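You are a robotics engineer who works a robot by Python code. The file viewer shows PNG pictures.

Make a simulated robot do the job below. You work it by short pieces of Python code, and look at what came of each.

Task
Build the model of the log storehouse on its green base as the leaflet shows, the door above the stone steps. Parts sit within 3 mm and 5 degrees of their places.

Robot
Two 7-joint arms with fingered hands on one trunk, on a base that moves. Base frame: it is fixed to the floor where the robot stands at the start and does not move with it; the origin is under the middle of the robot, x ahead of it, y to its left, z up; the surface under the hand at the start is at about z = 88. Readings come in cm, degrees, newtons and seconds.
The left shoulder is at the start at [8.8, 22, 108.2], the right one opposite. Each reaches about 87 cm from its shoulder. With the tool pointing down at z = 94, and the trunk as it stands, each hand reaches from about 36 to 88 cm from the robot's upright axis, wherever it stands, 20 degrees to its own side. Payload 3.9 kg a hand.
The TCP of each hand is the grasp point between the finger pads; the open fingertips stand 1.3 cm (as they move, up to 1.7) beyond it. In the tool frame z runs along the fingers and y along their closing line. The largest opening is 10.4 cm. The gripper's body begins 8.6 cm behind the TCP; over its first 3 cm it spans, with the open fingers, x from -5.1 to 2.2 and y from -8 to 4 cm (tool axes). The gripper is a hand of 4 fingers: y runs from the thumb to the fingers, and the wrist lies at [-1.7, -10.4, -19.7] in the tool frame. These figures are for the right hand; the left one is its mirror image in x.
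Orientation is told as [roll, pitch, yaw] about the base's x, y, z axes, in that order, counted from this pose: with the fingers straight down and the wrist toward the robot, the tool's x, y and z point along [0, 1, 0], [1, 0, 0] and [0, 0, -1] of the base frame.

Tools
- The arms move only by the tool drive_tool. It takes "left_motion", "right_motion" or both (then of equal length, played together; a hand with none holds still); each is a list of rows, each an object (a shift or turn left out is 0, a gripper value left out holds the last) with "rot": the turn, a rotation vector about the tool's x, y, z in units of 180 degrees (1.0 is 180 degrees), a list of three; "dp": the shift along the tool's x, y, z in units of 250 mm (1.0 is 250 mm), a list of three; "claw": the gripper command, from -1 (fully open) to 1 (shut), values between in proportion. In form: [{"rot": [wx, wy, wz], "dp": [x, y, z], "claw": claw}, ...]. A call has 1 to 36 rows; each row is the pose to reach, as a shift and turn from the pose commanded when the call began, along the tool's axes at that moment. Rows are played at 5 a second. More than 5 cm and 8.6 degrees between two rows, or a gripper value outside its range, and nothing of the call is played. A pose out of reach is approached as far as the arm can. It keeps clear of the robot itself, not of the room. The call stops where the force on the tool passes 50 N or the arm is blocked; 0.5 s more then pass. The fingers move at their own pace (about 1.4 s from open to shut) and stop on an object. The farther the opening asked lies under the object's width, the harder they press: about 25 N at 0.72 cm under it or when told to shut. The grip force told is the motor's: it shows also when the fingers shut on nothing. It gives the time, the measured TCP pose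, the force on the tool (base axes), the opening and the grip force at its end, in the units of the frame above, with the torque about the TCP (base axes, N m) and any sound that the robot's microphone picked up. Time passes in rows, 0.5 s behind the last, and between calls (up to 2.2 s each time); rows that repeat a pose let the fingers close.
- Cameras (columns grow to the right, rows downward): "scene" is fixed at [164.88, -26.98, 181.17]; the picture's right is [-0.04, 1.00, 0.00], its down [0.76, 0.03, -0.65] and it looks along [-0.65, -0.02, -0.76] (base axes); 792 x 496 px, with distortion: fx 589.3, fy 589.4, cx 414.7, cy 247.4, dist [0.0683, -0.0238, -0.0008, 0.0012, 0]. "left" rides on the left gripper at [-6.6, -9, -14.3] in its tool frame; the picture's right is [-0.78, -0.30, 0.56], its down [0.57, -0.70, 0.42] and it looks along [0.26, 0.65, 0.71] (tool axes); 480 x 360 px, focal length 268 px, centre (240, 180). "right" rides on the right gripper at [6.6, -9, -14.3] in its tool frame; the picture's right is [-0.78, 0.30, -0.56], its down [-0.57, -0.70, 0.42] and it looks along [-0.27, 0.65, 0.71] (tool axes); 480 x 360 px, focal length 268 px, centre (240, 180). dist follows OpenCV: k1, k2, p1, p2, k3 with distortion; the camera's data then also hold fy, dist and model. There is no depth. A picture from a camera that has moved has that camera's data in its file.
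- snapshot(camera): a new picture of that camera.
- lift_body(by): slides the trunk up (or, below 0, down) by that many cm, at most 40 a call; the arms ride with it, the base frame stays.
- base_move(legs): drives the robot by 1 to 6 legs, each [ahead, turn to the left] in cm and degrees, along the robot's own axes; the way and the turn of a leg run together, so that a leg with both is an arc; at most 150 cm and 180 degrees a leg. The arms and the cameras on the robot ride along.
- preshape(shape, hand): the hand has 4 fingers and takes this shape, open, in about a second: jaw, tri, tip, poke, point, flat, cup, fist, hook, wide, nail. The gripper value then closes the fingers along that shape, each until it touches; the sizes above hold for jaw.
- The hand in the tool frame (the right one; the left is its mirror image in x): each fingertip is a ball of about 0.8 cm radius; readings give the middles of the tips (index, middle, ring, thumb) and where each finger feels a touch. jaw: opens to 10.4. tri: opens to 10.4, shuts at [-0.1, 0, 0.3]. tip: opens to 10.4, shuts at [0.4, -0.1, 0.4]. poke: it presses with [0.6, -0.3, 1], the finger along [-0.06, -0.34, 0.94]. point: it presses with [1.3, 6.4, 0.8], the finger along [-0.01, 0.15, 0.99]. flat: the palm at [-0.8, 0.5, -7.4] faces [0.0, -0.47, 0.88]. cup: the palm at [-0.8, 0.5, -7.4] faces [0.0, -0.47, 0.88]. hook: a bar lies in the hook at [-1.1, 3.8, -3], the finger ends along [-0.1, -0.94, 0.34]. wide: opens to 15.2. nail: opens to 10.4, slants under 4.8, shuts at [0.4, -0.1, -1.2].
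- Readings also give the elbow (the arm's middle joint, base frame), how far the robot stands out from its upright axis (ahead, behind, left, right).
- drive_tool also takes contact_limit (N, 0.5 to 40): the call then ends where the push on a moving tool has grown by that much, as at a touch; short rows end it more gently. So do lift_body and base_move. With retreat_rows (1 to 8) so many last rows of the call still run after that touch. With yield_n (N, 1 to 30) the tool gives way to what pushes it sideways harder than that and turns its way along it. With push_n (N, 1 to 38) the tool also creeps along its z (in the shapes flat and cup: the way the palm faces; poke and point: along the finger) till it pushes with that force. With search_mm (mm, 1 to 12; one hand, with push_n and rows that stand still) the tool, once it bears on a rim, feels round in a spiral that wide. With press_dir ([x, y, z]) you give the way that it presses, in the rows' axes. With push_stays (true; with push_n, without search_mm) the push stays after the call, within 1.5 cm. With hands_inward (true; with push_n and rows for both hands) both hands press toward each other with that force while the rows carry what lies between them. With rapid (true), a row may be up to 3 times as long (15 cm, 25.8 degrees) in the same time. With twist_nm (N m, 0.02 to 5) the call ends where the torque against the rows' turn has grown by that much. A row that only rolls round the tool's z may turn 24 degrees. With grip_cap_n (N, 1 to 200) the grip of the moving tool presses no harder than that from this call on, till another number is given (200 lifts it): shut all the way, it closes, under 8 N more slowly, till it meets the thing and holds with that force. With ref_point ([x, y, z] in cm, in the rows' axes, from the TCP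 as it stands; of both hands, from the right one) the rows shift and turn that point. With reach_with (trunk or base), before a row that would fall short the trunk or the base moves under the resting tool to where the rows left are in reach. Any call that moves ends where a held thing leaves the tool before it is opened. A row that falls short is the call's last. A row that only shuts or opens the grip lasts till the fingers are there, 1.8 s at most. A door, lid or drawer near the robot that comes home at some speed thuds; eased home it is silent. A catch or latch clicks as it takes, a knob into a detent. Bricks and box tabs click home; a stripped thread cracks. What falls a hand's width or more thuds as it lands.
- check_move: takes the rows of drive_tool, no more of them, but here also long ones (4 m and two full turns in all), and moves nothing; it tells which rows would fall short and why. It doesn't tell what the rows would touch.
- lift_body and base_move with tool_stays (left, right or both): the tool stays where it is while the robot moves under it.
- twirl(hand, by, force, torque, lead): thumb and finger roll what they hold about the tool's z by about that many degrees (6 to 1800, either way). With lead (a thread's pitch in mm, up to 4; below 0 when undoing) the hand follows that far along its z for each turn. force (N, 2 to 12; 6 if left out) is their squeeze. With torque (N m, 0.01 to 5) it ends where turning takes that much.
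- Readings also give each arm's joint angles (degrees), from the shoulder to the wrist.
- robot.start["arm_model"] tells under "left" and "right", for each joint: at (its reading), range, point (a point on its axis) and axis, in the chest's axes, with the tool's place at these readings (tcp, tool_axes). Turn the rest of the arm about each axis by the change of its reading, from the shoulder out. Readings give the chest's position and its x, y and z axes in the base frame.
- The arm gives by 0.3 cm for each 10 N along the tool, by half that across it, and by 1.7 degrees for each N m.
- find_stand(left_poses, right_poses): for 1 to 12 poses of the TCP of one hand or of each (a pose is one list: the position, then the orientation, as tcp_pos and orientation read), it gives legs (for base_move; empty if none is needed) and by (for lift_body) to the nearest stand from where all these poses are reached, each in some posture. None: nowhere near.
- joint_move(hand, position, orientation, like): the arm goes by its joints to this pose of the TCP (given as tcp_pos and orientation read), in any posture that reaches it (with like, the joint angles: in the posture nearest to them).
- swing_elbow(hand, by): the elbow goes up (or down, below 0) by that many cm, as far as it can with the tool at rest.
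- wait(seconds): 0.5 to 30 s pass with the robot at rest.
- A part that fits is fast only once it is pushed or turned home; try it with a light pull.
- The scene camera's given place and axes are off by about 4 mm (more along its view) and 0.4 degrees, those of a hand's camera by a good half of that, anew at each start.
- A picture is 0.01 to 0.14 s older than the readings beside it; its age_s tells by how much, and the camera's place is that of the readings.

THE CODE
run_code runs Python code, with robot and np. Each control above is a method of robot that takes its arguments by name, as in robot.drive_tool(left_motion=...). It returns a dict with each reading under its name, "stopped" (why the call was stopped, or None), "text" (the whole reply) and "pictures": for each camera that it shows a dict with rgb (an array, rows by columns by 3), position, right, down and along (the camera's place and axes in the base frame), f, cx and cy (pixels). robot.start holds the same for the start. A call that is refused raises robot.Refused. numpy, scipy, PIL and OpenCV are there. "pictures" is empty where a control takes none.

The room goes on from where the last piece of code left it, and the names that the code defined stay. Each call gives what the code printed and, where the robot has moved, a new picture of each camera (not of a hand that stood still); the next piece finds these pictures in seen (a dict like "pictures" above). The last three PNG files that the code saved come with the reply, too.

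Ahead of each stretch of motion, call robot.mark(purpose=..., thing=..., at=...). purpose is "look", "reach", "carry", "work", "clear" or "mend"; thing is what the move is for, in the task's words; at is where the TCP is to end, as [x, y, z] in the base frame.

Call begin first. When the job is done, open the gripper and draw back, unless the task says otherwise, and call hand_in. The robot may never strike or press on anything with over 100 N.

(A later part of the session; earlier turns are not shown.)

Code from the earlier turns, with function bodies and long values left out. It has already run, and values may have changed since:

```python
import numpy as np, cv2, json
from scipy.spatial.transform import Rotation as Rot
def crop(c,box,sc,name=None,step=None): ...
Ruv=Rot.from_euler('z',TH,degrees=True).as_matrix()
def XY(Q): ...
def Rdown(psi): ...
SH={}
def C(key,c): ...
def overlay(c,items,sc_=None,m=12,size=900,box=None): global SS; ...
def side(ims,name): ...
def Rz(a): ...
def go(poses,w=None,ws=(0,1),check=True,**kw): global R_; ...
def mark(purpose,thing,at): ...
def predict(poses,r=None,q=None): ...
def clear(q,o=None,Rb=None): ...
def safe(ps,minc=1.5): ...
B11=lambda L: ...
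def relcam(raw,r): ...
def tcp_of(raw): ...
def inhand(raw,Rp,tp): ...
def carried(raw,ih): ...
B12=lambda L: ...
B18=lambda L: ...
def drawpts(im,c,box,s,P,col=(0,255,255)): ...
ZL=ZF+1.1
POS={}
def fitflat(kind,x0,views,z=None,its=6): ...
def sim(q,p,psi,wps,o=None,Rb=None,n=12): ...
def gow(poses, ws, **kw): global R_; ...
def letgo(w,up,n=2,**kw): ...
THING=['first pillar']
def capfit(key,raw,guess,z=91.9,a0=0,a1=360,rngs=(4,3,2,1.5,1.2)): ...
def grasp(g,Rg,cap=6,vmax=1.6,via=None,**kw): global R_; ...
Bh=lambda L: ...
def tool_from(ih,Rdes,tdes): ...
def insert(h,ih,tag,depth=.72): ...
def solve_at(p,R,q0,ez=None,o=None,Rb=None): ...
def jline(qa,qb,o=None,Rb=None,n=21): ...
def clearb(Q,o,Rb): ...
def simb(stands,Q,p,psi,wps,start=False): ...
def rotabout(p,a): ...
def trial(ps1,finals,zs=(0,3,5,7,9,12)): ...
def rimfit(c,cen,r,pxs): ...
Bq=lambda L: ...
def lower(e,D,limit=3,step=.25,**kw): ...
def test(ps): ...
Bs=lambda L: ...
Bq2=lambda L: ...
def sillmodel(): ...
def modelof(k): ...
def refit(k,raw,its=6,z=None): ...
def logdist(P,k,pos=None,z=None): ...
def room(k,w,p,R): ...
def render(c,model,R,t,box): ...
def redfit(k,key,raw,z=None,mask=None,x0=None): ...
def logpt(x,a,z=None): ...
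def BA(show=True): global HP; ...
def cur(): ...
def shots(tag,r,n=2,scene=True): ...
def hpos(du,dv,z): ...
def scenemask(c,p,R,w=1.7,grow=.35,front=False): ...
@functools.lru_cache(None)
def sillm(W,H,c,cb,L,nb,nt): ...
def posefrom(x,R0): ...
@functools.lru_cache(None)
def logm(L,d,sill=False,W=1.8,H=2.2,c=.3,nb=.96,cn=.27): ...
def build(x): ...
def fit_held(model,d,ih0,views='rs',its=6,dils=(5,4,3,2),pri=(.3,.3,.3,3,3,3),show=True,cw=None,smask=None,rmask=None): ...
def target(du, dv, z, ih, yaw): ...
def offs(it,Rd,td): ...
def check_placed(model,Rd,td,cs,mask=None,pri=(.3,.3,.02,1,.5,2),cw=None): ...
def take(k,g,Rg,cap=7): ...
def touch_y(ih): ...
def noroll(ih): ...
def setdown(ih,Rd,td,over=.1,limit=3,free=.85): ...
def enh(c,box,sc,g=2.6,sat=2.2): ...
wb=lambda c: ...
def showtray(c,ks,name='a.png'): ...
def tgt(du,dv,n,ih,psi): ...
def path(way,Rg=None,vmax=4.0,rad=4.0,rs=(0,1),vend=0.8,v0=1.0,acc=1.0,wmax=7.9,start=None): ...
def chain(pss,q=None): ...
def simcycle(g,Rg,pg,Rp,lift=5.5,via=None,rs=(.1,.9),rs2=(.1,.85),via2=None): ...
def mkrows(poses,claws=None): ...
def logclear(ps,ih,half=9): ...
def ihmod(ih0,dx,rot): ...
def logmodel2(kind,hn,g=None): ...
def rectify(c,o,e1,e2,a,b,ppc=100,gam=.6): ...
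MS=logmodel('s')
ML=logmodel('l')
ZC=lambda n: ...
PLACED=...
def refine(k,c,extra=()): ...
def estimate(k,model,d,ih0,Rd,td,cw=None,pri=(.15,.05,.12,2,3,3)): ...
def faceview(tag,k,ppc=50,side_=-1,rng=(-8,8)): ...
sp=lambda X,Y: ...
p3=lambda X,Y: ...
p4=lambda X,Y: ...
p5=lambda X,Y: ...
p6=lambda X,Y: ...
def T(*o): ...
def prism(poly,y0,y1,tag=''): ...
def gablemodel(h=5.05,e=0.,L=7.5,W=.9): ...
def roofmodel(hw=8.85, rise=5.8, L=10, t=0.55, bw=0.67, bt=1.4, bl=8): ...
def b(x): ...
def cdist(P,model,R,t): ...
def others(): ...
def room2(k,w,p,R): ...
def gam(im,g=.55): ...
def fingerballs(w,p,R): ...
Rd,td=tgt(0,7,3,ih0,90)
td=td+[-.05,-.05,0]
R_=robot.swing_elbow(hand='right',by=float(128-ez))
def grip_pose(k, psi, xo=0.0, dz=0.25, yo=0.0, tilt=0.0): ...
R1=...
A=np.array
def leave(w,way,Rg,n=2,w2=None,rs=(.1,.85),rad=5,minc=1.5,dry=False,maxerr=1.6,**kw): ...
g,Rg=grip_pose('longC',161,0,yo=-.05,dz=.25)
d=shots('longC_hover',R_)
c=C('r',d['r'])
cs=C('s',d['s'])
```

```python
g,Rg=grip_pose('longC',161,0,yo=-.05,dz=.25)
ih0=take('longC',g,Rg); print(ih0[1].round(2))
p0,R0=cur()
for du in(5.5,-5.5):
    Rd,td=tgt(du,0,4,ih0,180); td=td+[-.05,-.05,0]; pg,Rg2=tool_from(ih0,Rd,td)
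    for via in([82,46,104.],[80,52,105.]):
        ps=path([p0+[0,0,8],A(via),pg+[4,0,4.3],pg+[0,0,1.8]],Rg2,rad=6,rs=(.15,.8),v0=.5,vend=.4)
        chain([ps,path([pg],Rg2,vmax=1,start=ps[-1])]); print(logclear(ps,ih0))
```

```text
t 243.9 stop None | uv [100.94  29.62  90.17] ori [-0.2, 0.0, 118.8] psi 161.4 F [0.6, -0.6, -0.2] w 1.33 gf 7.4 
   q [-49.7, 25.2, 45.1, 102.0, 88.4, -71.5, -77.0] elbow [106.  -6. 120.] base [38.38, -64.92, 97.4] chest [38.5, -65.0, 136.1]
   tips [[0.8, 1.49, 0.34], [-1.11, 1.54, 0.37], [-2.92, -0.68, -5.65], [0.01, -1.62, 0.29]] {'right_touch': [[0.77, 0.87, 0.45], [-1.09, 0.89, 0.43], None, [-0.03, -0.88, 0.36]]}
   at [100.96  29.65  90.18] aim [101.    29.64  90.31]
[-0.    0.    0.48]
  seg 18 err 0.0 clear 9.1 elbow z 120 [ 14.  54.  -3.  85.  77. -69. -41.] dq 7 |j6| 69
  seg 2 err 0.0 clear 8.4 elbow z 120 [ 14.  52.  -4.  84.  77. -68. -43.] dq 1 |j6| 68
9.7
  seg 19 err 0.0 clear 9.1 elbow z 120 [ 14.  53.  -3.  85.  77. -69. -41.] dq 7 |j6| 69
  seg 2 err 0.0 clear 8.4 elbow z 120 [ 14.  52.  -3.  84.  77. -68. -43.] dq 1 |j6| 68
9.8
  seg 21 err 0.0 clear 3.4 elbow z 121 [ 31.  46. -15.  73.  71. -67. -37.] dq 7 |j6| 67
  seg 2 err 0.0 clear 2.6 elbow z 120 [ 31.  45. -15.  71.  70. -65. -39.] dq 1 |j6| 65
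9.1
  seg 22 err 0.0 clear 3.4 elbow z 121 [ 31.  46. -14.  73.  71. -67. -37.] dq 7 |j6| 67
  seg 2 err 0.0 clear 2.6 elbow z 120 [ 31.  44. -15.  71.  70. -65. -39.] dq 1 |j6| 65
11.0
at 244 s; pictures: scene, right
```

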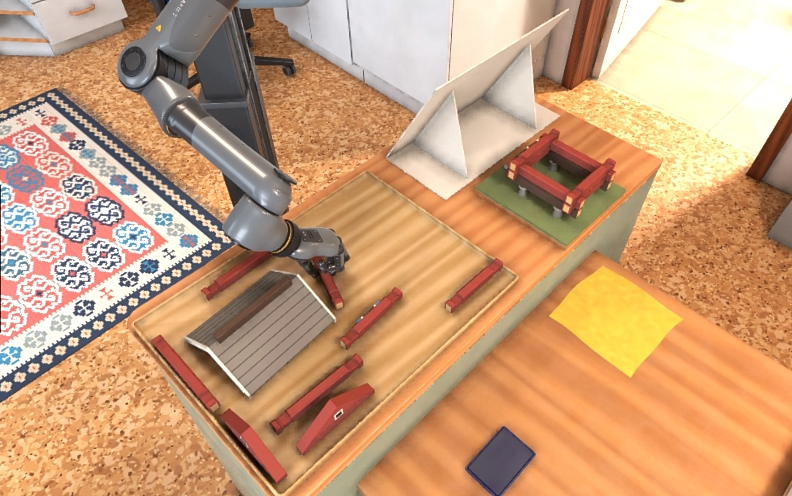

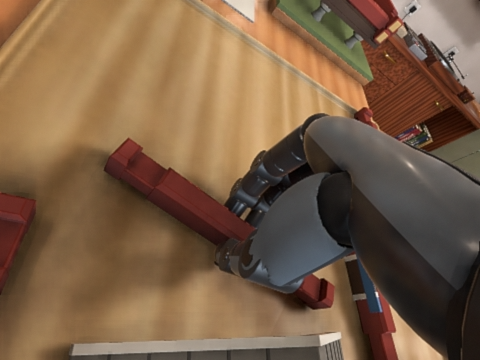

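```python
ps=path([p0+[0,0,8],A([82,46,104.5]),pg+[4,0,4.3],pg+[0,0,1.8]],Rg2,rad=6,rs=(.15,.8),v0=.5,vend=.4); print(np.round([p for p,R in ps[-8:]],1))
mark('carry',THING[0],pg)
r=go(safe(ps,2)); assert r['stopped'] is None; print('clear',clear(R_['right_joint angles']))
d=shots('longC_h',R_); ih=estimate('longC',ML,d,ih0,Rd,td)
```

```text
[[ 66.   47.4 104.1]
 [ 62.2  47.7 104. ]
 [ 58.3  48.1 103.9]
 [ 54.5  48.4 103.8]
 [ 50.9  48.6 103.3]
 [ 48.3  48.8 102.5]
 [ 46.7  48.8 101.7]
 [ 46.   48.8 101.2]]
pred q [ 31.  46. -15.  73.  71. -67. -37.] err 0.0 clear 3.5 rows 21 max dq 7.0
t 248.8 stop None | uv [ 46.11  48.67 101.57] ori [0.1, -0.3, 137.4] psi 180.0 F [0.3, -1.7, -1.1] w 1.26 gf 6.9 
   q [30.6, 42.8, -10.5, 72.9, 67.3, -69.4, -37.6] elbow [ 80.  24. 120.] base [38.38, -64.92, 97.4] chest [38.49, -64.98, 136.18]
   tips [[0.8, 1.49, 0.34], [-1.07, 1.4, 0.32], [-3.07, -0.41, -6.39], [0.01, -1.62, 0.29]] {'right_touch': [[0.78, 0.87, 0.41], [-1.11, 0.92, 0.46], None, [-0.03, -1.0, 0.29]]} torque [0.02, 0.0, -0.02]
clear 2.5325226048496523
fit change (tool axes) [ 0.09  0.1   0.36 -2.78 -2.25  2.76] rms 2.2 in tool [0.09 0.1  0.84]
fit change (tool axes) [ 0.02 -0.02  0.26  0.72 -1.36  1.81] rms 2.2 in tool [ 0.02 -0.02  0.73]
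fit change (tool axes) [-0.12 -0.01  0.21  0.4  -0.87  1.31] rms 2.4 in tool [-0.12 -0.01  0.69]
diff [ 3.5  0.9 -1. ] scene [ 0.4 -0.9  1.3] -> rot [ 1.4  0.2 -0. ] t [-0.04 -0.04  0.6 ]
part - place: shift [ 0.1  -0.08  1.98] turn about u,v,z [-0.4 -1.2 -0.1]
at 249 s; pictures: scene, right, a.png
```

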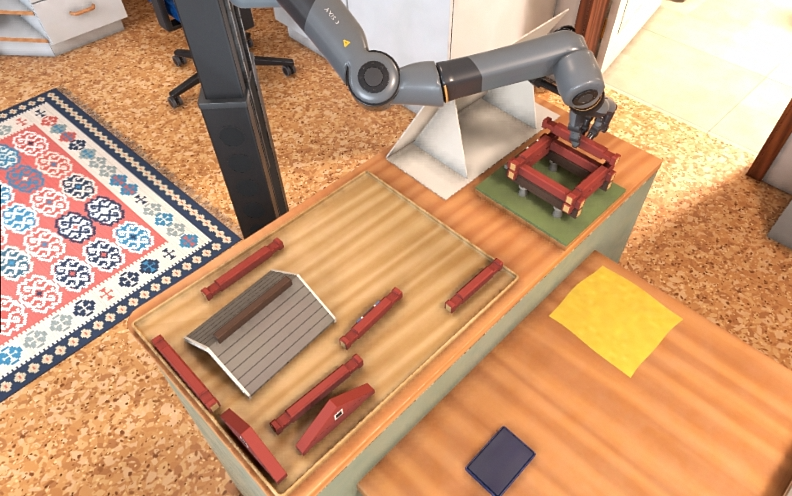

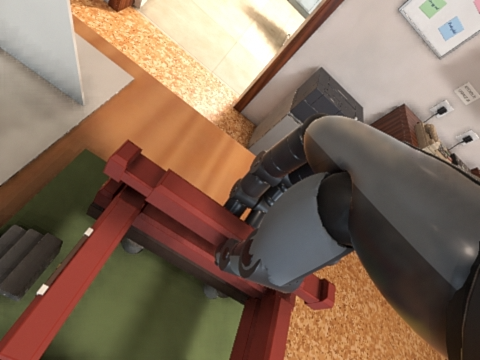

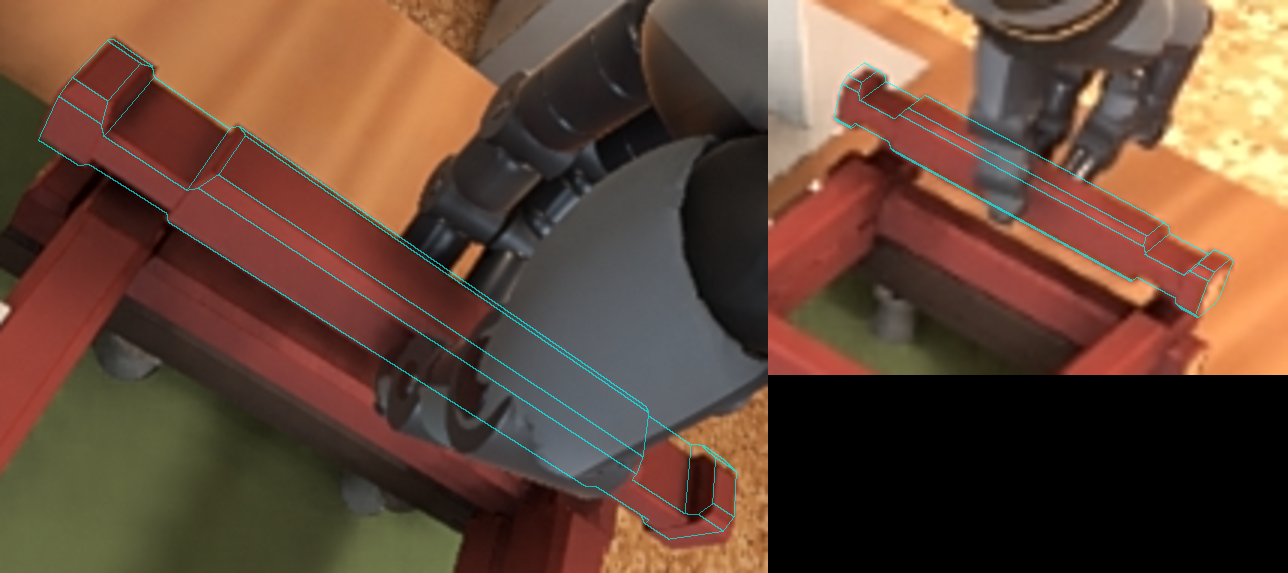

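```python
setdown(ih,Rd,td,free=1.2)
d=shots('longC_d',R_); it=(ML,)+tuple(carried(d['r'],ih)); offs(it,Rd,td)
side([overlay(C('r',d['r']),[it],size=800),overlay(C('s',d['s']),[it],size=600)],'a.png')
g,Rg=grip_pose('longD',271,0,yo=-.05,dz=.25)
for via,rs in [([A([70,48,104.5]),A([100,30,101.])],(.05,.85)),([A([75,48,104.5]),A([102,28,101.])],(.05,.6))]:
    simcycle(g,Rg,hpos(5.5,0,ZC(4)+.65),Rdown(180),lift=4.5,via=via+[g+[0,0,8]],rs=rs,via2=[A([82,44,104.])])
    leave(2.8,[4.5]+via+[g+[0,0,8],g+[0,0,4]],Rg,rs=rs,rad=5,dry=True)
```

```text
pred q [ 29.  42. -10.  71.  68. -67. -40.] err 0.0 clear 1.6 rows 9 max dq 1.0
t 251.3 stop stopped in row 9 (right hand): the force on the tool changed by as much as was asked; the commanded pose now lies on the row's line, as far along as the tool got | uv [45.98 48.75 99.65] ori [0.0, -1.4, 137.4] psi 180.0 F [-0.2, 1.0, 0.1] w 1.39 gf 6.5 
   q [30.1, 41.5, -10.6, 70.6, 67.7, -66.9, -40.2] elbow [ 80.  24. 120.] base [38.38, -64.92, 97.4] chest [38.48, -64.99, 136.17]
   tips [[0.83, 1.41, 0.43], [-1.07, 1.4, 0.32], [-3.07, -0.41, -6.39], [-0.08, -1.65, 0.36]] {'right_touch': [[0.76, 0.82, 0.38], [-1.07, 0.87, 0.37], None, [-0.1, -0.93, 0.27]]} torque [-0.01, 0.02, -0.02]
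tool - aim [0.01 0.06 0.04] [-0.3 -0.1 -0.1]
part - place: shift [0.01 0.05 0.04] turn about u,v,z [-0.3 -0.1 -0.1]
  seg 24 err 0.4 clear 2.1 elbow z 126 [ -62.   37.   36.  108.   71. -108. -166.] dq 8 |j6| 67
  seg 3 err 0.0 clear 30.2 elbow z 125 [ -58.   37.   31.  103.   68. -104. -167.] dq 2 |j6| 104
  seg 22 err 0.0 clear 8.9 elbow z 120 [ 14.  52.  -1.  85.  76. -71. -42.] dq 9 |j6| 71
  seg 2 err 0.0 clear 8.1 elbow z 119 [ 14.  51.  -2.  83.  75. -70. -43.] dq 1 |j6| 70
pred [ -62.   37.   36.  108.   71. -108. -166.] err 0.4 clear 1.7 rows 26 dq 8.0 min|j6| 67.0 | every row is in reach
  seg 25 err 0.5 clear 2.1 elbow z 127 [ -62.   37.   36.  108.   71. -108. -166.] dq 11 |j6| 67
  seg 3 err 0.0 clear 30.2 elbow z 125 [ -58.   37.   31.  103.   68. -104. -167.] dq 2 |j6| 104
  seg 22 err 0.0 clear 8.9 elbow z 120 [ 14.  52.  -1.  85.  76. -71. -42.] dq 9 |j6| 71
  seg 2 err 0.0 clear 8.1 elbow z 119 [ 14.  51.  -2.  83.  75. -70. -43.] dq 1 |j6| 70
pred [ -62.   37.   36.  108.   71. -108. -166.] err 0.5 clear 1.7 rows 27 dq 11.0 min|j6| 67.0 | every row is in reach
at 251 s; pictures: scene, right, a.png
```

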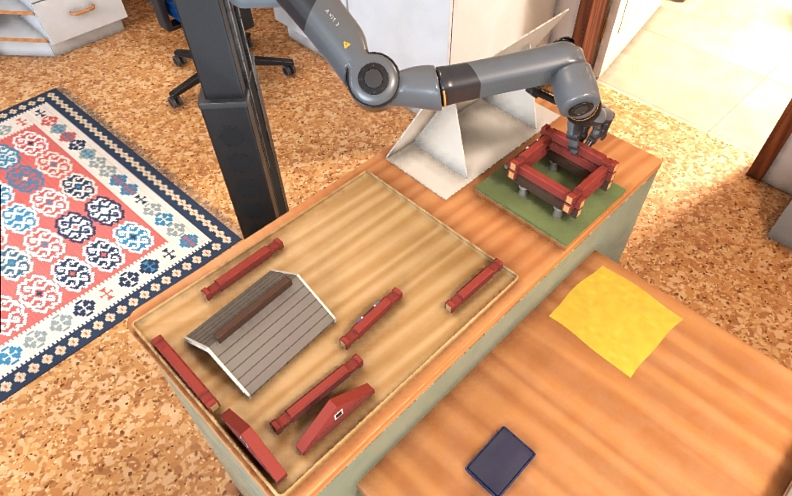

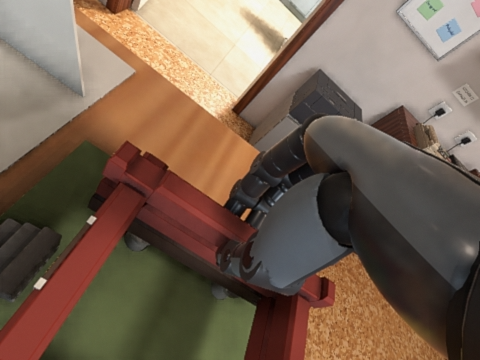

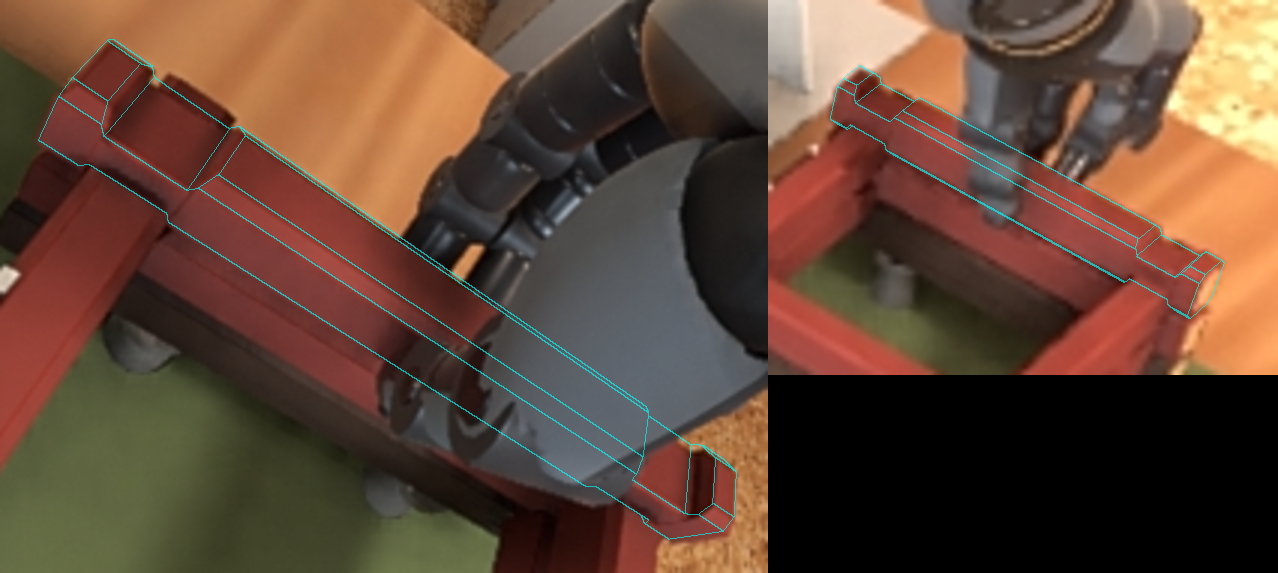

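```python
PLACED.append((ML,Rd,np.r_[td[:2],ZC(4)]))
way=[4.5,A([70,48,104.5]),A([100,28,101.]),g+[0,0,8],g+[0,0,4]]
leave(2.8,way+[g],Rg,rs=(.05,.8),rad=5,dry=True)
mark('reach',THING[0],g)
leave(2.8,way,Rg,rs=(.05,.85),rad=5)
d=shots('longD_hover',R_); c=C('r',d['r']); cs=C('s',d['s']); refine('longD',c)
side([overlay(c,[(modelof(k),Rz(POS[k][2]),np.r_[POS[k][:2],ZL]) for k in ['longD']],size=800),overlay(cs,PLACED[-1:],size=700)],'a.png')
```

```text
pred [ -58.   36.   31.  103.   67. -105. -168.] err 0.8 clear 1.7 rows 27 dq 8.0 min|j6| 67.0 | every row is in reach
pred [ -62.   37.   36.  108.   71. -108. -166.] err 0.6 clear 1.7 rows 26
t 257.8 stop None | uv [111.41  18.42  94.21] ori [0.2, 0.2, -130.7] psi 271.9 F [-0.9, -0.3, -1.1] w 2.72 gf 0.1 
   q [-65.0, 41.7, 34.4, 108.2, 75.7, -104.0, -164.5] elbow [111.  -3. 129.] base [38.38, -64.92, 97.4] chest [38.42, -65.08, 136.01]
   tips [[0.9, 2.2, 0.4], [-1.09, 2.25, 0.42], [-3.01, -0.76, -5.44], [0.0, -2.31, 0.28]] {}
longD moved by [-0.12  0.04 -0.06] rms 2.0
at 258 s; pictures: scene, right, a.png
```

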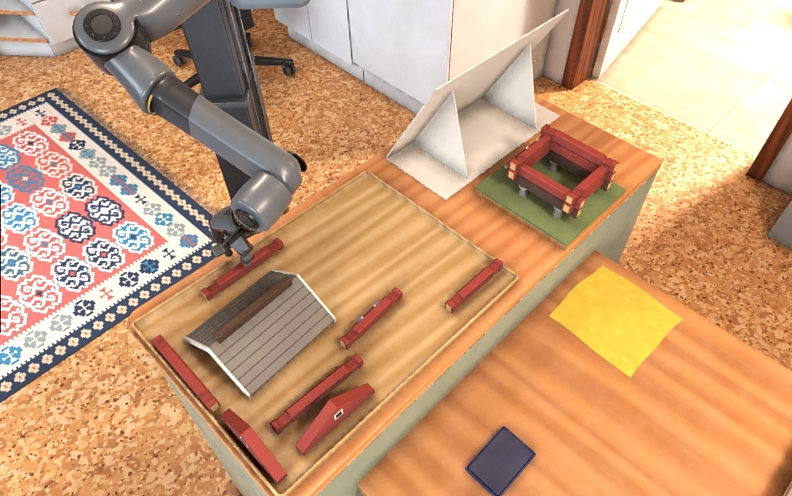

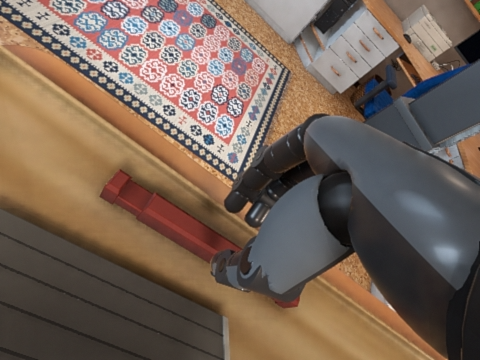

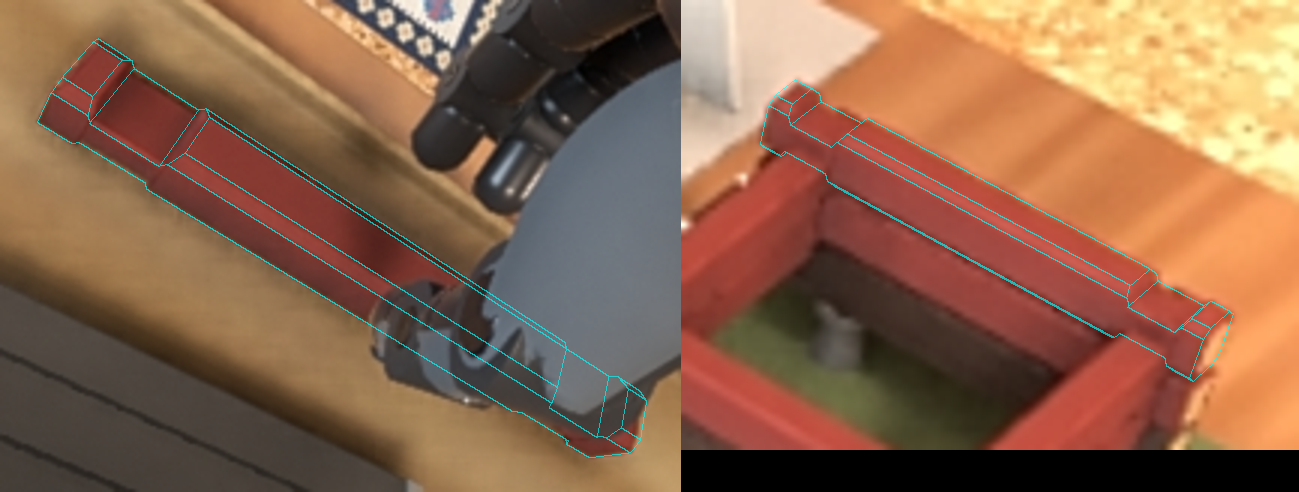

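```python
g,Rg=grip_pose('longD',271,0,yo=-.05,dz=.3); g=g+[.05,.15,0]
ih0=take('longD',g,Rg); print(ih0[1].round(2))
p0,R0=cur()
Rd,td=tgt(5.5,0,4,ih0,180); td=td+[-.05,-.05,0]; pg,Rg2=tool_from(ih0,Rd,td)
ps=path([p0+[0,0,10],A([84,42,105.]),pg+[4,0,4.3],pg+[0,0,1.8]],Rg2,rad=6,rs=(.15,.8),v0=.5,vend=.4)
chain([ps,path([pg],Rg2,vmax=1,start=ps[-1])]); print(logclear(ps,ih0)); test(ps)
def heldclear(ps,ih,half=9,r=1.5):
    o=others(); return {j:round(float(min(cdist(p+R@(ih[1]+ih[0][:,0]*s),*it) for p,R in ps for s in np.linspace(-half,half,9))-r),1) for j,it in o.items()}
print(heldclear(ps,ih0))
```

```text
t 260.2 stop None | uv [111.15  18.24  90.47] ori [0.2, 0.2, -130.7] psi 271.9 F [0.4, 0.0, 0.2] w 1.35 gf 6.7 
   q [-61.2, 41.8, 28.8, 103.7, 72.8, -100.4, -165.1] elbow [110.  -3. 127.] base [38.38, -64.92, 97.4] chest [38.43, -65.06, 136.01]
   tips [[0.79, 1.34, 0.41], [-1.11, 1.4, 0.39], [-3.01, -0.65, -5.91], [-0.01, -1.64, 0.24]] {'right_touch': [[0.85, 0.76, 0.39], [-1.15, 0.78, 0.43], None, [-0.02, -0.98, 0.35]]}
   at [111.16  18.26  90.51] aim [111.19  18.22  90.36]
[-0.04 -0.1   0.8 ]
  seg 23 err 3.0 clear 10.1 elbow z 122 [ 15.  58.  -7.  85.  82. -67. -41.] dq 9 |j6| 67
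  seg 2 err 0.0 clear 9.3 elbow z 121 [ 15.  56.  -8.  83.  81. -65. -42.] dq 1 |j6| 65
9.5
pred [ 15.  58.  -7.  85.  82. -67. -41.] err 3.0 clear 10.1 rows 23 dq 9.0 min|j6| 67.0 | every row is in reach
{'gA': 27.7, 'gB': 22.6, 'roof': 2.4}
at 260 s; pictures: scene, right
```

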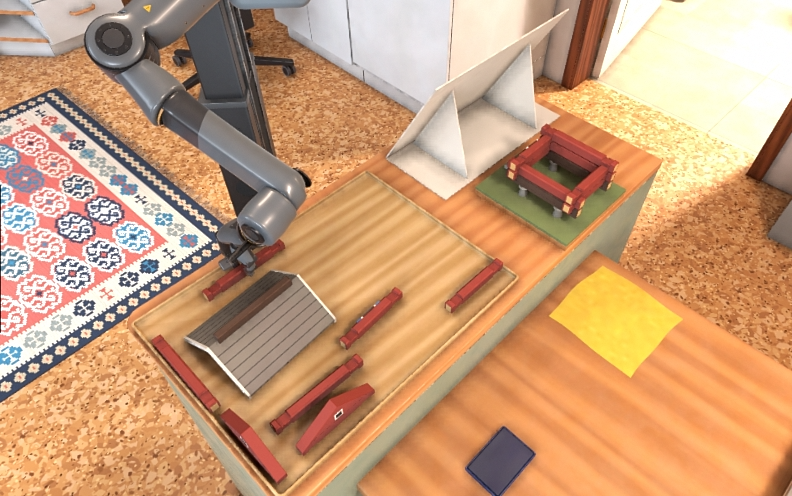

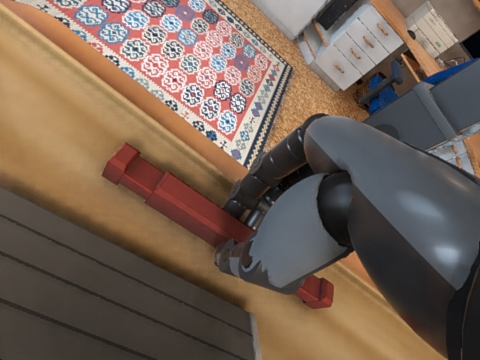

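```python
ps=path([p0+[0,0,3],A([99,21,97.5]),A([82,44,105.]),pg+[4,0,4.3],pg+[0,0,1.8]],Rg2,rad=6,rs=(.2,.85),v0=.5,vend=.4)
chain([ps,path([pg],Rg2,vmax=1,start=ps[-1])]); print(logclear(ps,ih0),heldclear(ps,ih0)); test(ps)
assert max(a[1] for a in predict(ps))<1.2
mark('carry',THING[0],pg)
r=go(ps); assert r['stopped'] is None; print('clear',clear(R_['right_joint angles']))
d=shots('longD_h',R_); ih=estimate('longD',ML,d,ih0,Rd,td)
```

```text
seg 22 err 0.1 clear 8.6 elbow z 119 [ 14.  51.  -0.  85.  75. -72. -42.] dq 10 |j6| 72
  seg 2 err 0.0 clear 7.9 elbow z 119 [ 14.  50.  -1.  83.  74. -71. -43.] dq 1 |j6| 71
9.7 {'gA': 28.3, 'gB': 22.6, 'roof': 2.4}
pred [ 14.  51.  -0.  85.  75. -72. -42.] err 0.1 clear 8.6 rows 22 dq 10.0 min|j6| 72.0 | every row is in reach
t 265.1 stop None | uv [ 57.    48.74 101.49] ori [0.3, -0.1, 137.7] psi 180.3 F [0.2, 0.3, -0.4] w 1.38 gf 7.1 
   q [15.1, 60.5, -9.9, 85.0, 84.8, -63.8, -40.3] elbow [ 91.  24. 123.] base [38.37, -64.92, 97.4] chest [38.48, -64.99, 136.27]
   tips [[0.79, 1.34, 0.41], [-1.11, 1.4, 0.39], [-3.01, -0.37, -6.51], [-0.01, -1.64, 0.24]] {'right_touch': [[0.7, 0.83, 0.42], [-1.13, 0.84, 0.34], None, [-0.02, -0.92, 0.29]]} torque [0.02, -0.02, -0.01]
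clear 10.718600313385679
fit change (tool axes) [ 0.05  0.05  0.09 -1.12 -1.09  0.88] rms 2.2 in tool [ 0.01 -0.05  0.9 ]
fit change (tool axes) [ 0.01 -0.03  0.01  2.72 -0.04  0.62] rms 2.1 in tool [-0.02 -0.14  0.81]
fit change (tool axes) [-0.09  0.03 -0.1  -0.54 -0.24  0.01] rms 2.5 in tool [-0.13 -0.07  0.7 ]
diff [ 3.8  1.1 -0.3] scene [-0.5 -0.2  0. ] -> rot [ 1.5  0.5 -0.2] t [-0.06 -0.09  0.79]
part - place: shift [0.01 0.02 1.7 ] turn about u,v,z [-0.7 -1.2  0.1]
at 265 s; pictures: scene, right, a.png
```

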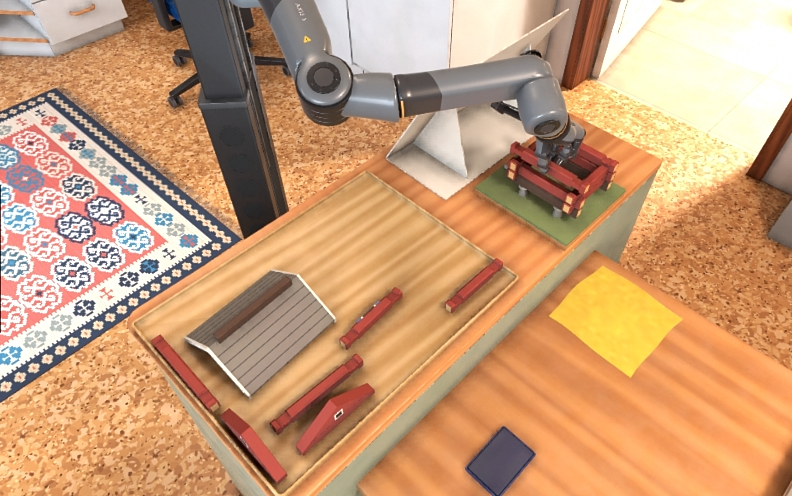

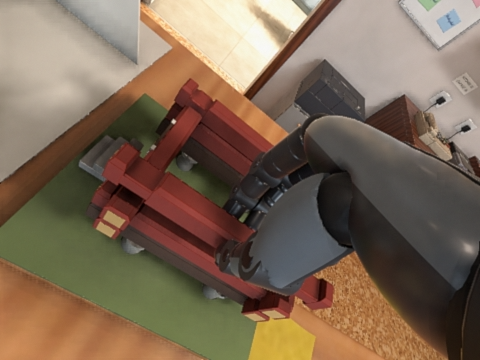

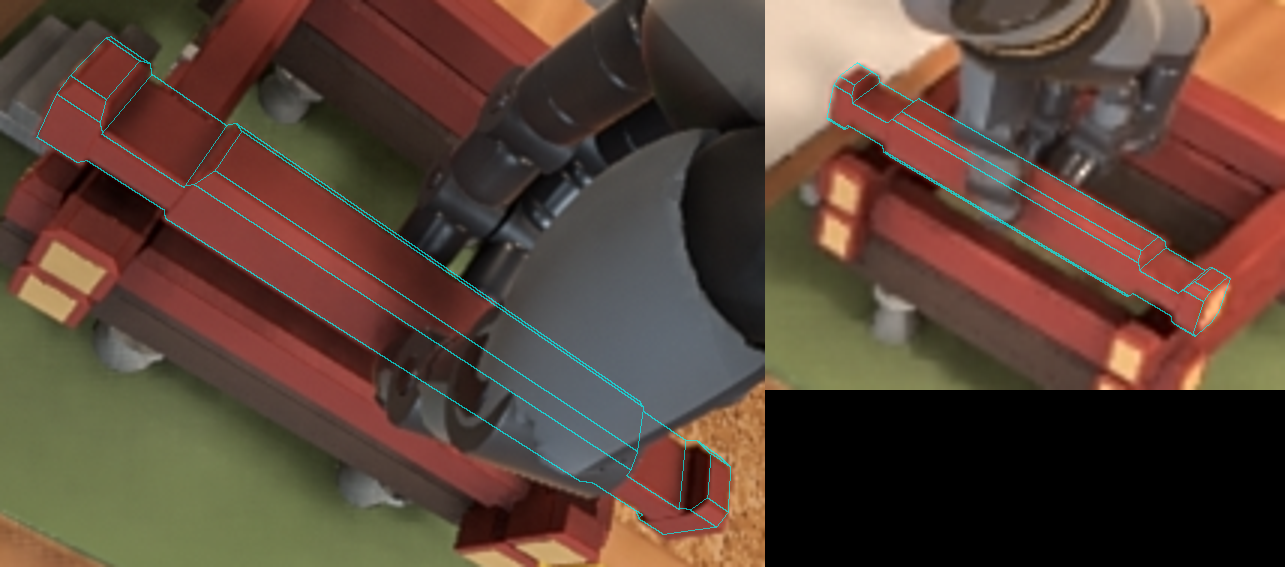

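```python
setdown(ih,Rd,td,free=1.2)
d=shots('longD_d',R_); it=(ML,)+tuple(carried(d['r'],ih)); offs(it,Rd,td)
side([overlay(C('r',d['r']),[it],size=800),overlay(C('s',d['s']),[it],size=600)],'a.png')
for psi,tilt in((275,0),(275,-8)):
    g,Rg=grip_pose('doorT',psi,0.2,yo=-.08,dz=.15,tilt=tilt); print(room2('doorT',3.2,g,Rg))
    via=[A([78,46,104.5])]
    simcycle(g,Rg,hpos(0,-7,ZC(5)+.65),Rdown(270),lift=4.5,via=via+[g+[-1,0,9]],rs=(.05,.85),via2=[A([76,43,105.])])
    leave(2.8,[4.5]+via+[g+[-1,0,9],g+[0,0,4],g],Rg,rs=(.05,.8),rad=5,dry=True)
crop(C('r',SH['longC_hover']['r']),(300,250,380,360),8,'b.png')
```

```text
pred q [ 13.  59. -10.  84.  85. -61. -43.] err 0.0 clear 9.8 rows 9 max dq 1.0
t 267.2 stop None | uv [57.07 48.83 99.81] ori [-0.4, -1.3, 137.6] psi 180.2 F [-0.1, 0.7, 0.1] w 1.38 gf 7.0 
   q [13.9, 59.0, -10.0, 84.1, 84.4, -61.5, -42.6] elbow [ 90.  24. 122.] base [38.37, -64.92, 97.4] chest [38.48, -65.0, 136.27]
   tips [[0.79, 1.34, 0.41], [-1.11, 1.4, 0.39], [-3.01, -0.37, -6.51], [-0.01, -1.64, 0.24]] {'right_touch': [[0.81, 0.84, 0.42], [-1.05, 0.8, 0.42], None, [-0.01, -1.0, 0.35]]} torque [-0.04, 0.01, 0.0]
tool - aim [0.08 0.09 0.09] [ 0.1 -0.1 -0.1]
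part - place: shift [0.08 0.09 0.09] turn about u,v,z [ 0.1 -0.1 -0.1]
{}
  seg 18 err 0.8 clear 10.4 elbow z 127 [  -4.   72.   -8.   53.   88. -106. -169.] dq 11 |j6| 62
  seg 3 err 2.8 clear 23.3 elbow z 125 [   5.   68.  -18.   42.   86. -102. -169.] dq 4 |j6| 102
  seg 18 err 2.2 clear 6.9 elbow z 126 [  50.   46.  -34.   54.   93. -110. -117.] dq 8 |j6| 102
  seg 2 err 0.0 clear 6.1 elbow z 126 [  50.   44.  -35.   51.   91. -109. -119.] dq 2 |j6| 109
pred [   5.   67.  -17.   42.   86. -102. -169.] err 2.8 clear 9.9 rows 21 dq 11.0 min|j6| 61.0 | right hand would fall short: row 21 (row 21: joint 7 at its end (1 is at the shoulder); short by 1.2 cm and 0.0 degrees; another posture of the arm reaches the last pose; with reach_with the robot looks for a place from 
{}
  seg 18 err 0.0 clear 10.4 elbow z 128 [ -19.   74.    2.   68.   90.  -97. -165.] dq 11 |j6| 62
  seg 3 err 0.0 clear 26.5 elbow z 126 [ -12.   70.   -4.   61.   86.  -95. -168.] dq 3 |j6| 95
  seg 18 err 0.1 clear 6.8 elbow z 126 [  50.   46.  -33.   54.   92. -110. -117.] dq 8 |j6| 95
  seg 2 err 0.0 clear 6.0 elbow z 126 [  50.   44.  -34.   51.   91. -109. -119.] dq 2 |j6| 109
pred [ -12.   70.   -4.   61.   86.  -95. -168.] err 0.0 clear 9.9 rows 21 dq 11.0 min|j6| 61.0 | every row is in reach
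at 267 s; pictures: scene, right, a.png, b.png
```

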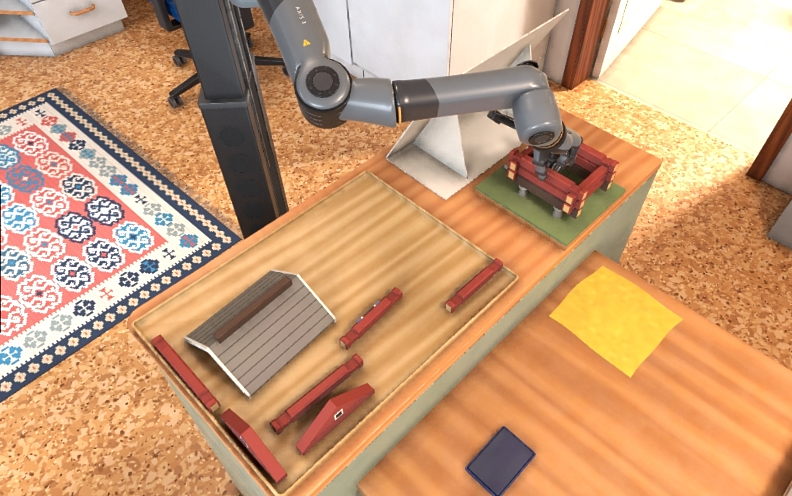

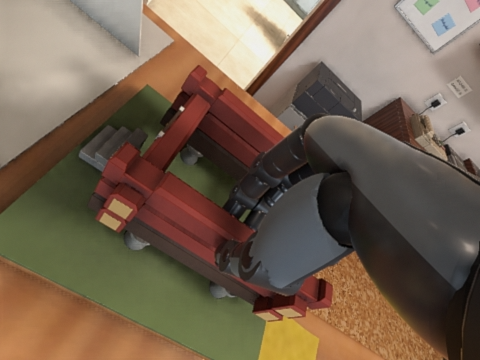

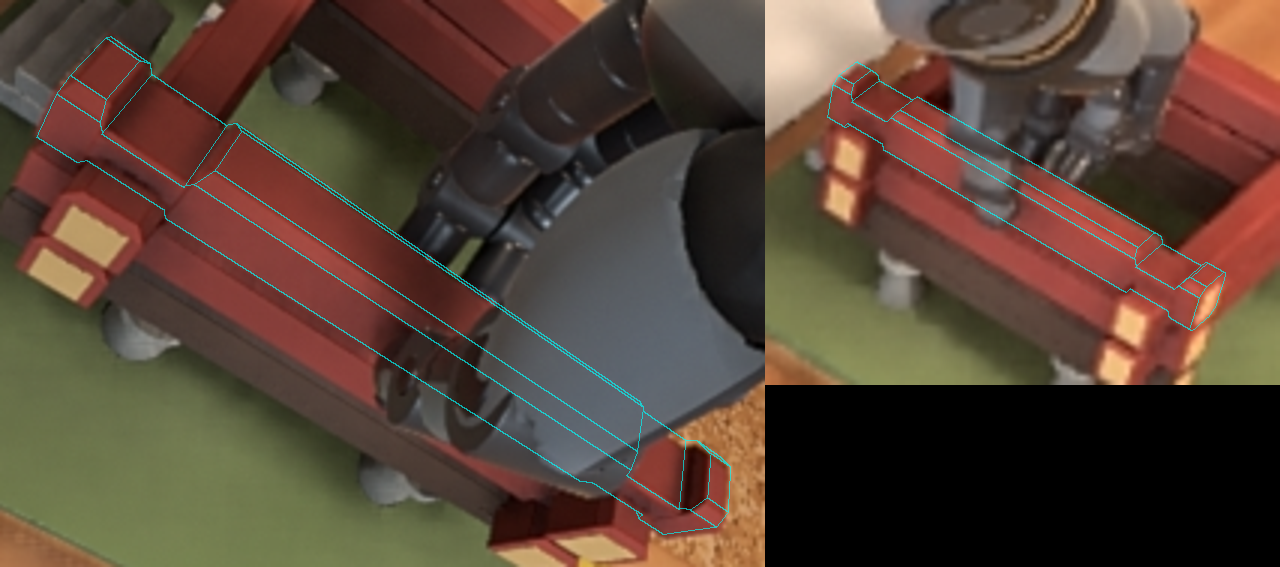

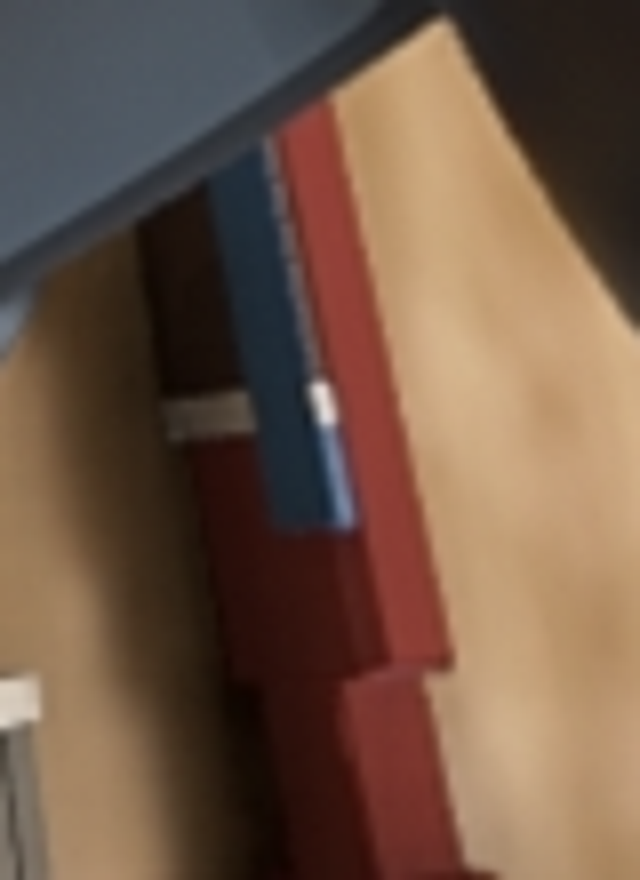

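```python
PLACED.append((ML,Rd,np.r_[td[:2]+.03,ZC(4)]))
def grip_pose(k,psi,xo=0.,dz=.25,yo=0.,tilt=0.,pitch=0.):
    # tilt>0 leans the hand toward the thumb's side (fingers up); pitch turns it about the pinch's line
    u,v,a=POS[k]; psi=a+90+180*np.round((psi-a-90)/180); R0=Rdown(psi); R=R0@Rot.from_euler('xy',[-tilt,pitch],degrees=True).as_matrix()
    return np.array([u,v,ZL+dz])-R0@[xo,yo,0]-R@[0,0,.36],R
for xo,tilt,pitch in[(.2,-4,0),(.2,0,6),(.2,0,-6),(1.5,0,0),(1.0,-3,0),(.2,-3,5),(.2,-3,-5)]:
    g,Rg=grip_pose('doorT',275,xo,yo=-.08,dz=.2,tilt=tilt,pitch=pitch); print(xo,tilt,pitch,end=' ')
    leave(2.8,[4.5]+via+[g+[-1,0,9],g+[0,0,4],g],Rg,rs=(.05,.8),rad=5,dry=True)
def reach(p,R):
    r=robot.find_stand(right_poses=[list(map(float,XY(p)))+[float(a) for a in Rot.from_matrix(Ruv@R@np.array([[0,1,0],[1,0,0],[0,0,-1.]])).as_euler('xyz',degrees=True)]]); return {k:v for k,v in r.items() if k in('legs','by')}
for k,psi,dz in[('longF',0,.3),('gA',90,2.5),('gB',0,2.5),('gB',180,2.5),('longE',90,.3)]:
    g,Rg=grip_pose(k,psi,0,dz=dz); print(k,psi,reach(g,Rg))
```

```text
0.2 -4 0 pred [  -5.   69.   -9.   53.   86.  -99. -169.] err 0.9 clear 9.9 rows 21 dq 11.0 min|j6| 61.0 | every row is in reach
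0.2 0 6 pred [   3.   67.  -18.   47.   83. -102. -169.] err 0.1 clear 9.9 rows 21 dq 10.0 min|j6| 61.0 | every row is in reach
0.2 0 -6 pred [   7.   67.  -17.   36.   88. -103. -169.] err 5.9 clear 9.9 rows 21 dq 12.0 min|j6| 61.0 | right hand would fall short: row 19, 20, 21 (row 19: joint 7 at its end (1 is at the shoulder); short by 2.9 cm and 0.0 degrees; another posture of the arm reaches the last pose; with reach_with the robot looks for a pla
1.5 0 0 pred [   3.   67.  -15.   46.   85. -103. -169.] err 1.6 clear 9.9 rows 21 dq 11.0 min|j6| 61.0 | every row is in reach
1.0 -3 0 pred [  -3.   68.  -10.   52.   85. -100. -169.] err 0.7 clear 9.9 rows 21 dq 11.0 min|j6| 61.0 | every row is in reach
0.2 -3 5 pred [  -3.   69.  -12.   54.   83. -100. -167.] err 0.0 clear 9.9 rows 21 dq 10.0 min|j6| 61.0 | every row is in reach
0.2 -3 -5 pred [  -1.   68.  -10.   46.   88. -101. -169.] err 3.7 clear 9.9 rows 21 dq 11.0 min|j6| 61.0 | right hand would fall short: row 20, 21 (row 20: joint 7 at its end (1 is at the shoulder); short by 2.4 cm and 0.0 degrees; another posture of the arm reaches the last pose; with reach_with the robot looks for a place f
longF 0 {'legs': [], 'by': -10.0}
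gA 90 {'legs': [[0.0, 33.7], [-27.04, 0.0], [0.0, -33.7]], 'by': -10.0}
gB 0 {'legs': [[0.0, 45.0], [-21.21, 0.0], [0.0, -30.0]], 'by': -10.0}
gB 180 {'legs': [[0.0, 39.8], [-58.58, 0.0], [0.0, -39.8]], 'by': -20.0}
longE 90 {'legs': [[0.0, 26.6], [-16.77, 0.0], [0.0, -26.6]], 'by': -10.0}
at 267 s; pictures: scene
```

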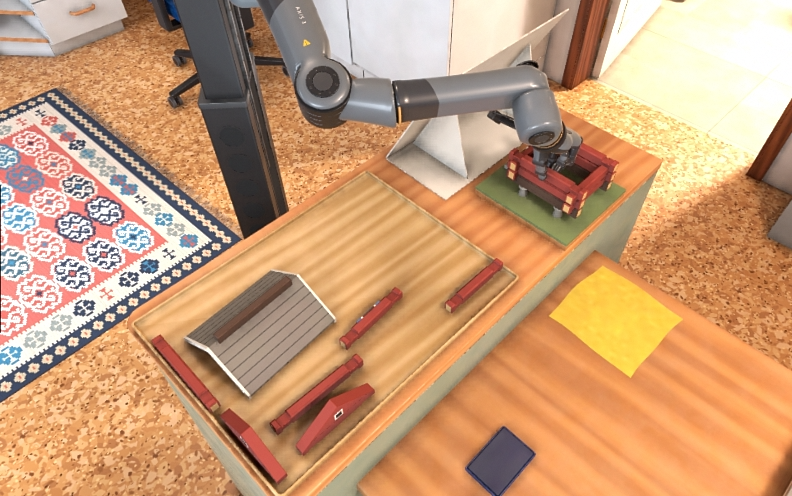

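```python
g,Rg=grip_pose('doorT',275,.3,yo=-.08,dz=.22,tilt=-3,pitch=5)
THING[0]='door log with the lintel'; mark('reach',THING[0],g)
leave(2.8,[4.5]+via+[g+[-1,0,9],g+[0,0,4]],Rg,rs=(.05,.85),rad=5,w2=3.0)
d=shots('doorT_hover',R_); c=C('r',d['r']); cs=C('s',d['s']); refine('doorT',c)
side([overlay(c,[(modelof(k),Rz(POS[k][2]),np.r_[POS[k][:2],ZL]) for k in ['doorT']],size=800),overlay(cs,PLACED[-2:],size=700)],'a.png')
```

```text
pred [ -10.   74.   -7.   62.   88. -102. -163.] err 0.0 clear 9.9 rows 20
t 272.5 stop None | uv [101.39  44.31  94.27] ori [4.8, 2.9, -128.1] psi 274.5 F [0.9, 0.4, 1.2] w 2.86 gf 0.0 
   q [-8.7, 78.4, -13.3, 63.0, 94.9, -99.5, -162.9] elbow [ 99.  21. 129.] base [38.37, -64.92, 97.4] chest [38.67, -65.16, 135.52]
   tips [[0.86, 2.21, 0.36], [-1.05, 2.28, 0.4], [-3.04, -0.71, -5.44], [0.05, -2.36, 0.31]] {}
doorT moved by [-0.14 -0.04 -0.63] rms 2.1
at 273 s; pictures: scene, right, a.png
```

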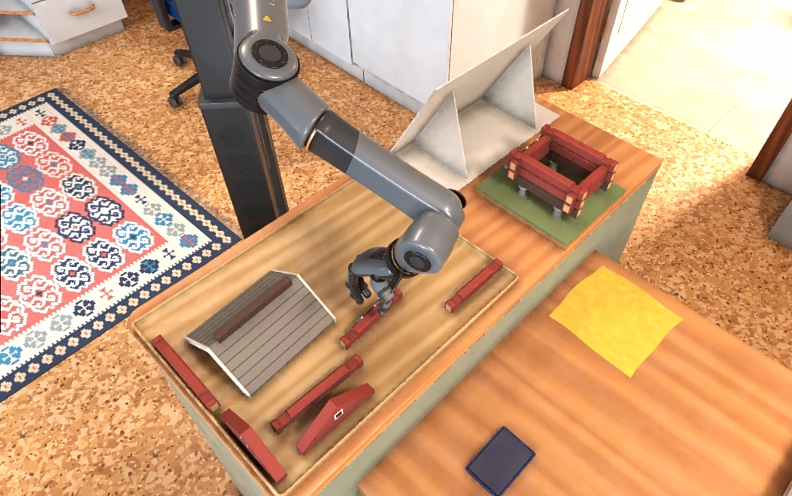

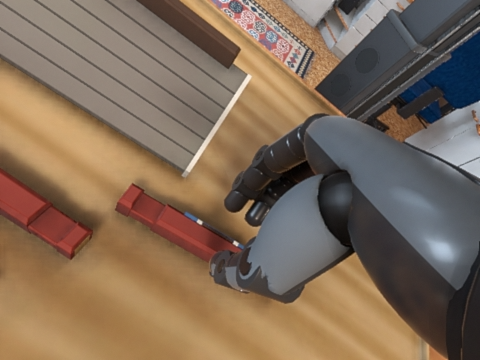

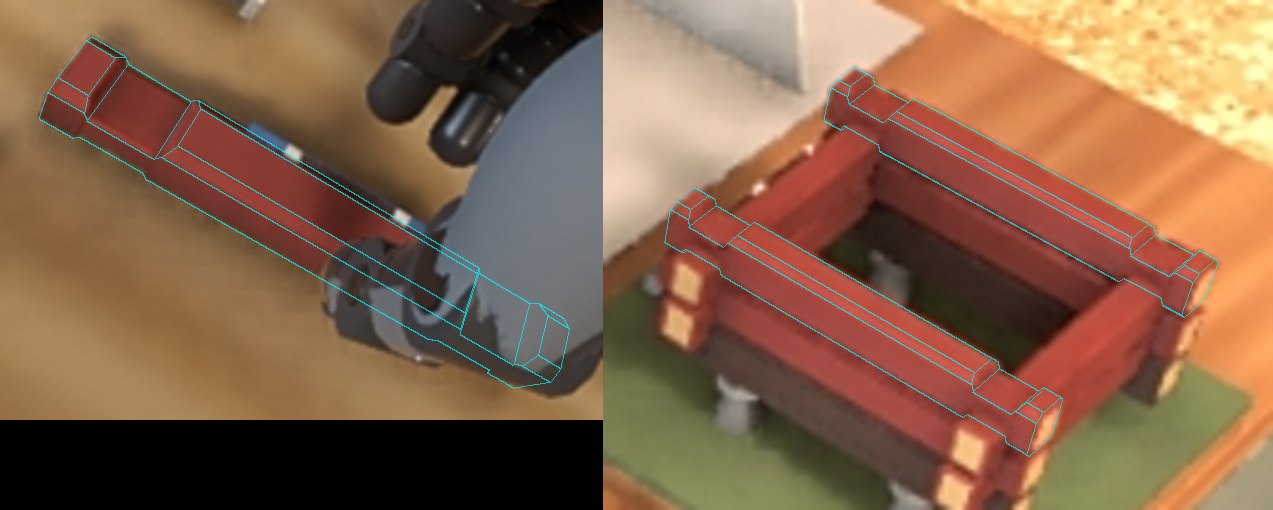

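```python
g,Rg=grip_pose('doorT',275,.2,yo=-.08,dz=.22,tilt=-3,pitch=5)
ih0=take('doorT',g,Rg); print(ih0[1].round(2))
p0,R0=cur()
Rd,td=tgt(0,-7,5,ih0,270); td=td+[-.03,-.03,0]; pg,Rg2=tool_from(ih0,Rd,td)
ps=path([p0+[0,0,7],A([78,43.5,105.]),pg+[3,0,4],pg+[0,0,1.8]],Rg2,rad=7,rs=(.15,.8),v0=.5,vend=.4)
chain([ps,path([pg],Rg2,vmax=1,start=ps[-1])]); print(logclear(ps,ih0),heldclear(ps,ih0,7.5)); test(ps); print(np.round([p for p,R in ps[-8:]],1))
```

```text
t 274.8 stop None | uv [101.36  44.12  90.46] ori [5.2, 3.4, -128.1] psi 274.5 F [0.0, -0.1, -0.7] w 1.38 gf 6.3 
   q [-4.1, 73.2, -17.2, 57.3, 90.2, -97.4, -164.7] elbow [ 98.  22. 126.] base [38.37, -64.92, 97.4] chest [38.7, -65.11, 135.51]
   tips [[0.72, 1.19, 0.37], [-1.08, 1.26, 0.37], [-3.06, -0.67, -5.67], [0.0, -1.74, 0.33]] {'right_touch': [[0.8, 0.7, 0.53], [-1.1, 0.7, 0.4], None, [0.01, -1.07, 0.22]]}
   at [101.37  44.06  90.4 ] aim [101.32  44.17  90.28]
[ 0.13 -0.19  0.73]
  seg 18 err 0.1 clear 6.8 elbow z 126 [  53.   46.  -39.   56.   92. -110. -113.] dq 7 |j6| 97
  seg 2 err 0.0 clear 6.0 elbow z 126 [  52.   45.  -39.   54.   91. -109. -114.] dq 1 |j6| 109
11.7 {'gA': 7.4, 'gB': 19.2, 'roof': 3.7}
pred [  53.   46.  -39.   56.   92. -110. -113.] err 0.1 clear 6.8 rows 18 dq 7.0 min|j6| 97.0 | every row is in reach
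[[ 71.6  43.  105. ]
 [ 67.7  42.7 104.9]
 [ 63.8  42.4 104.9]
 [ 59.9  42.  104.9]
 [ 56.3  41.8 104.6]
 [ 53.7  41.6 104. ]
 [ 52.1  41.6 103.2]
 [ 51.4  41.6 102.7]]
at 275 s; pictures: scene, right
```

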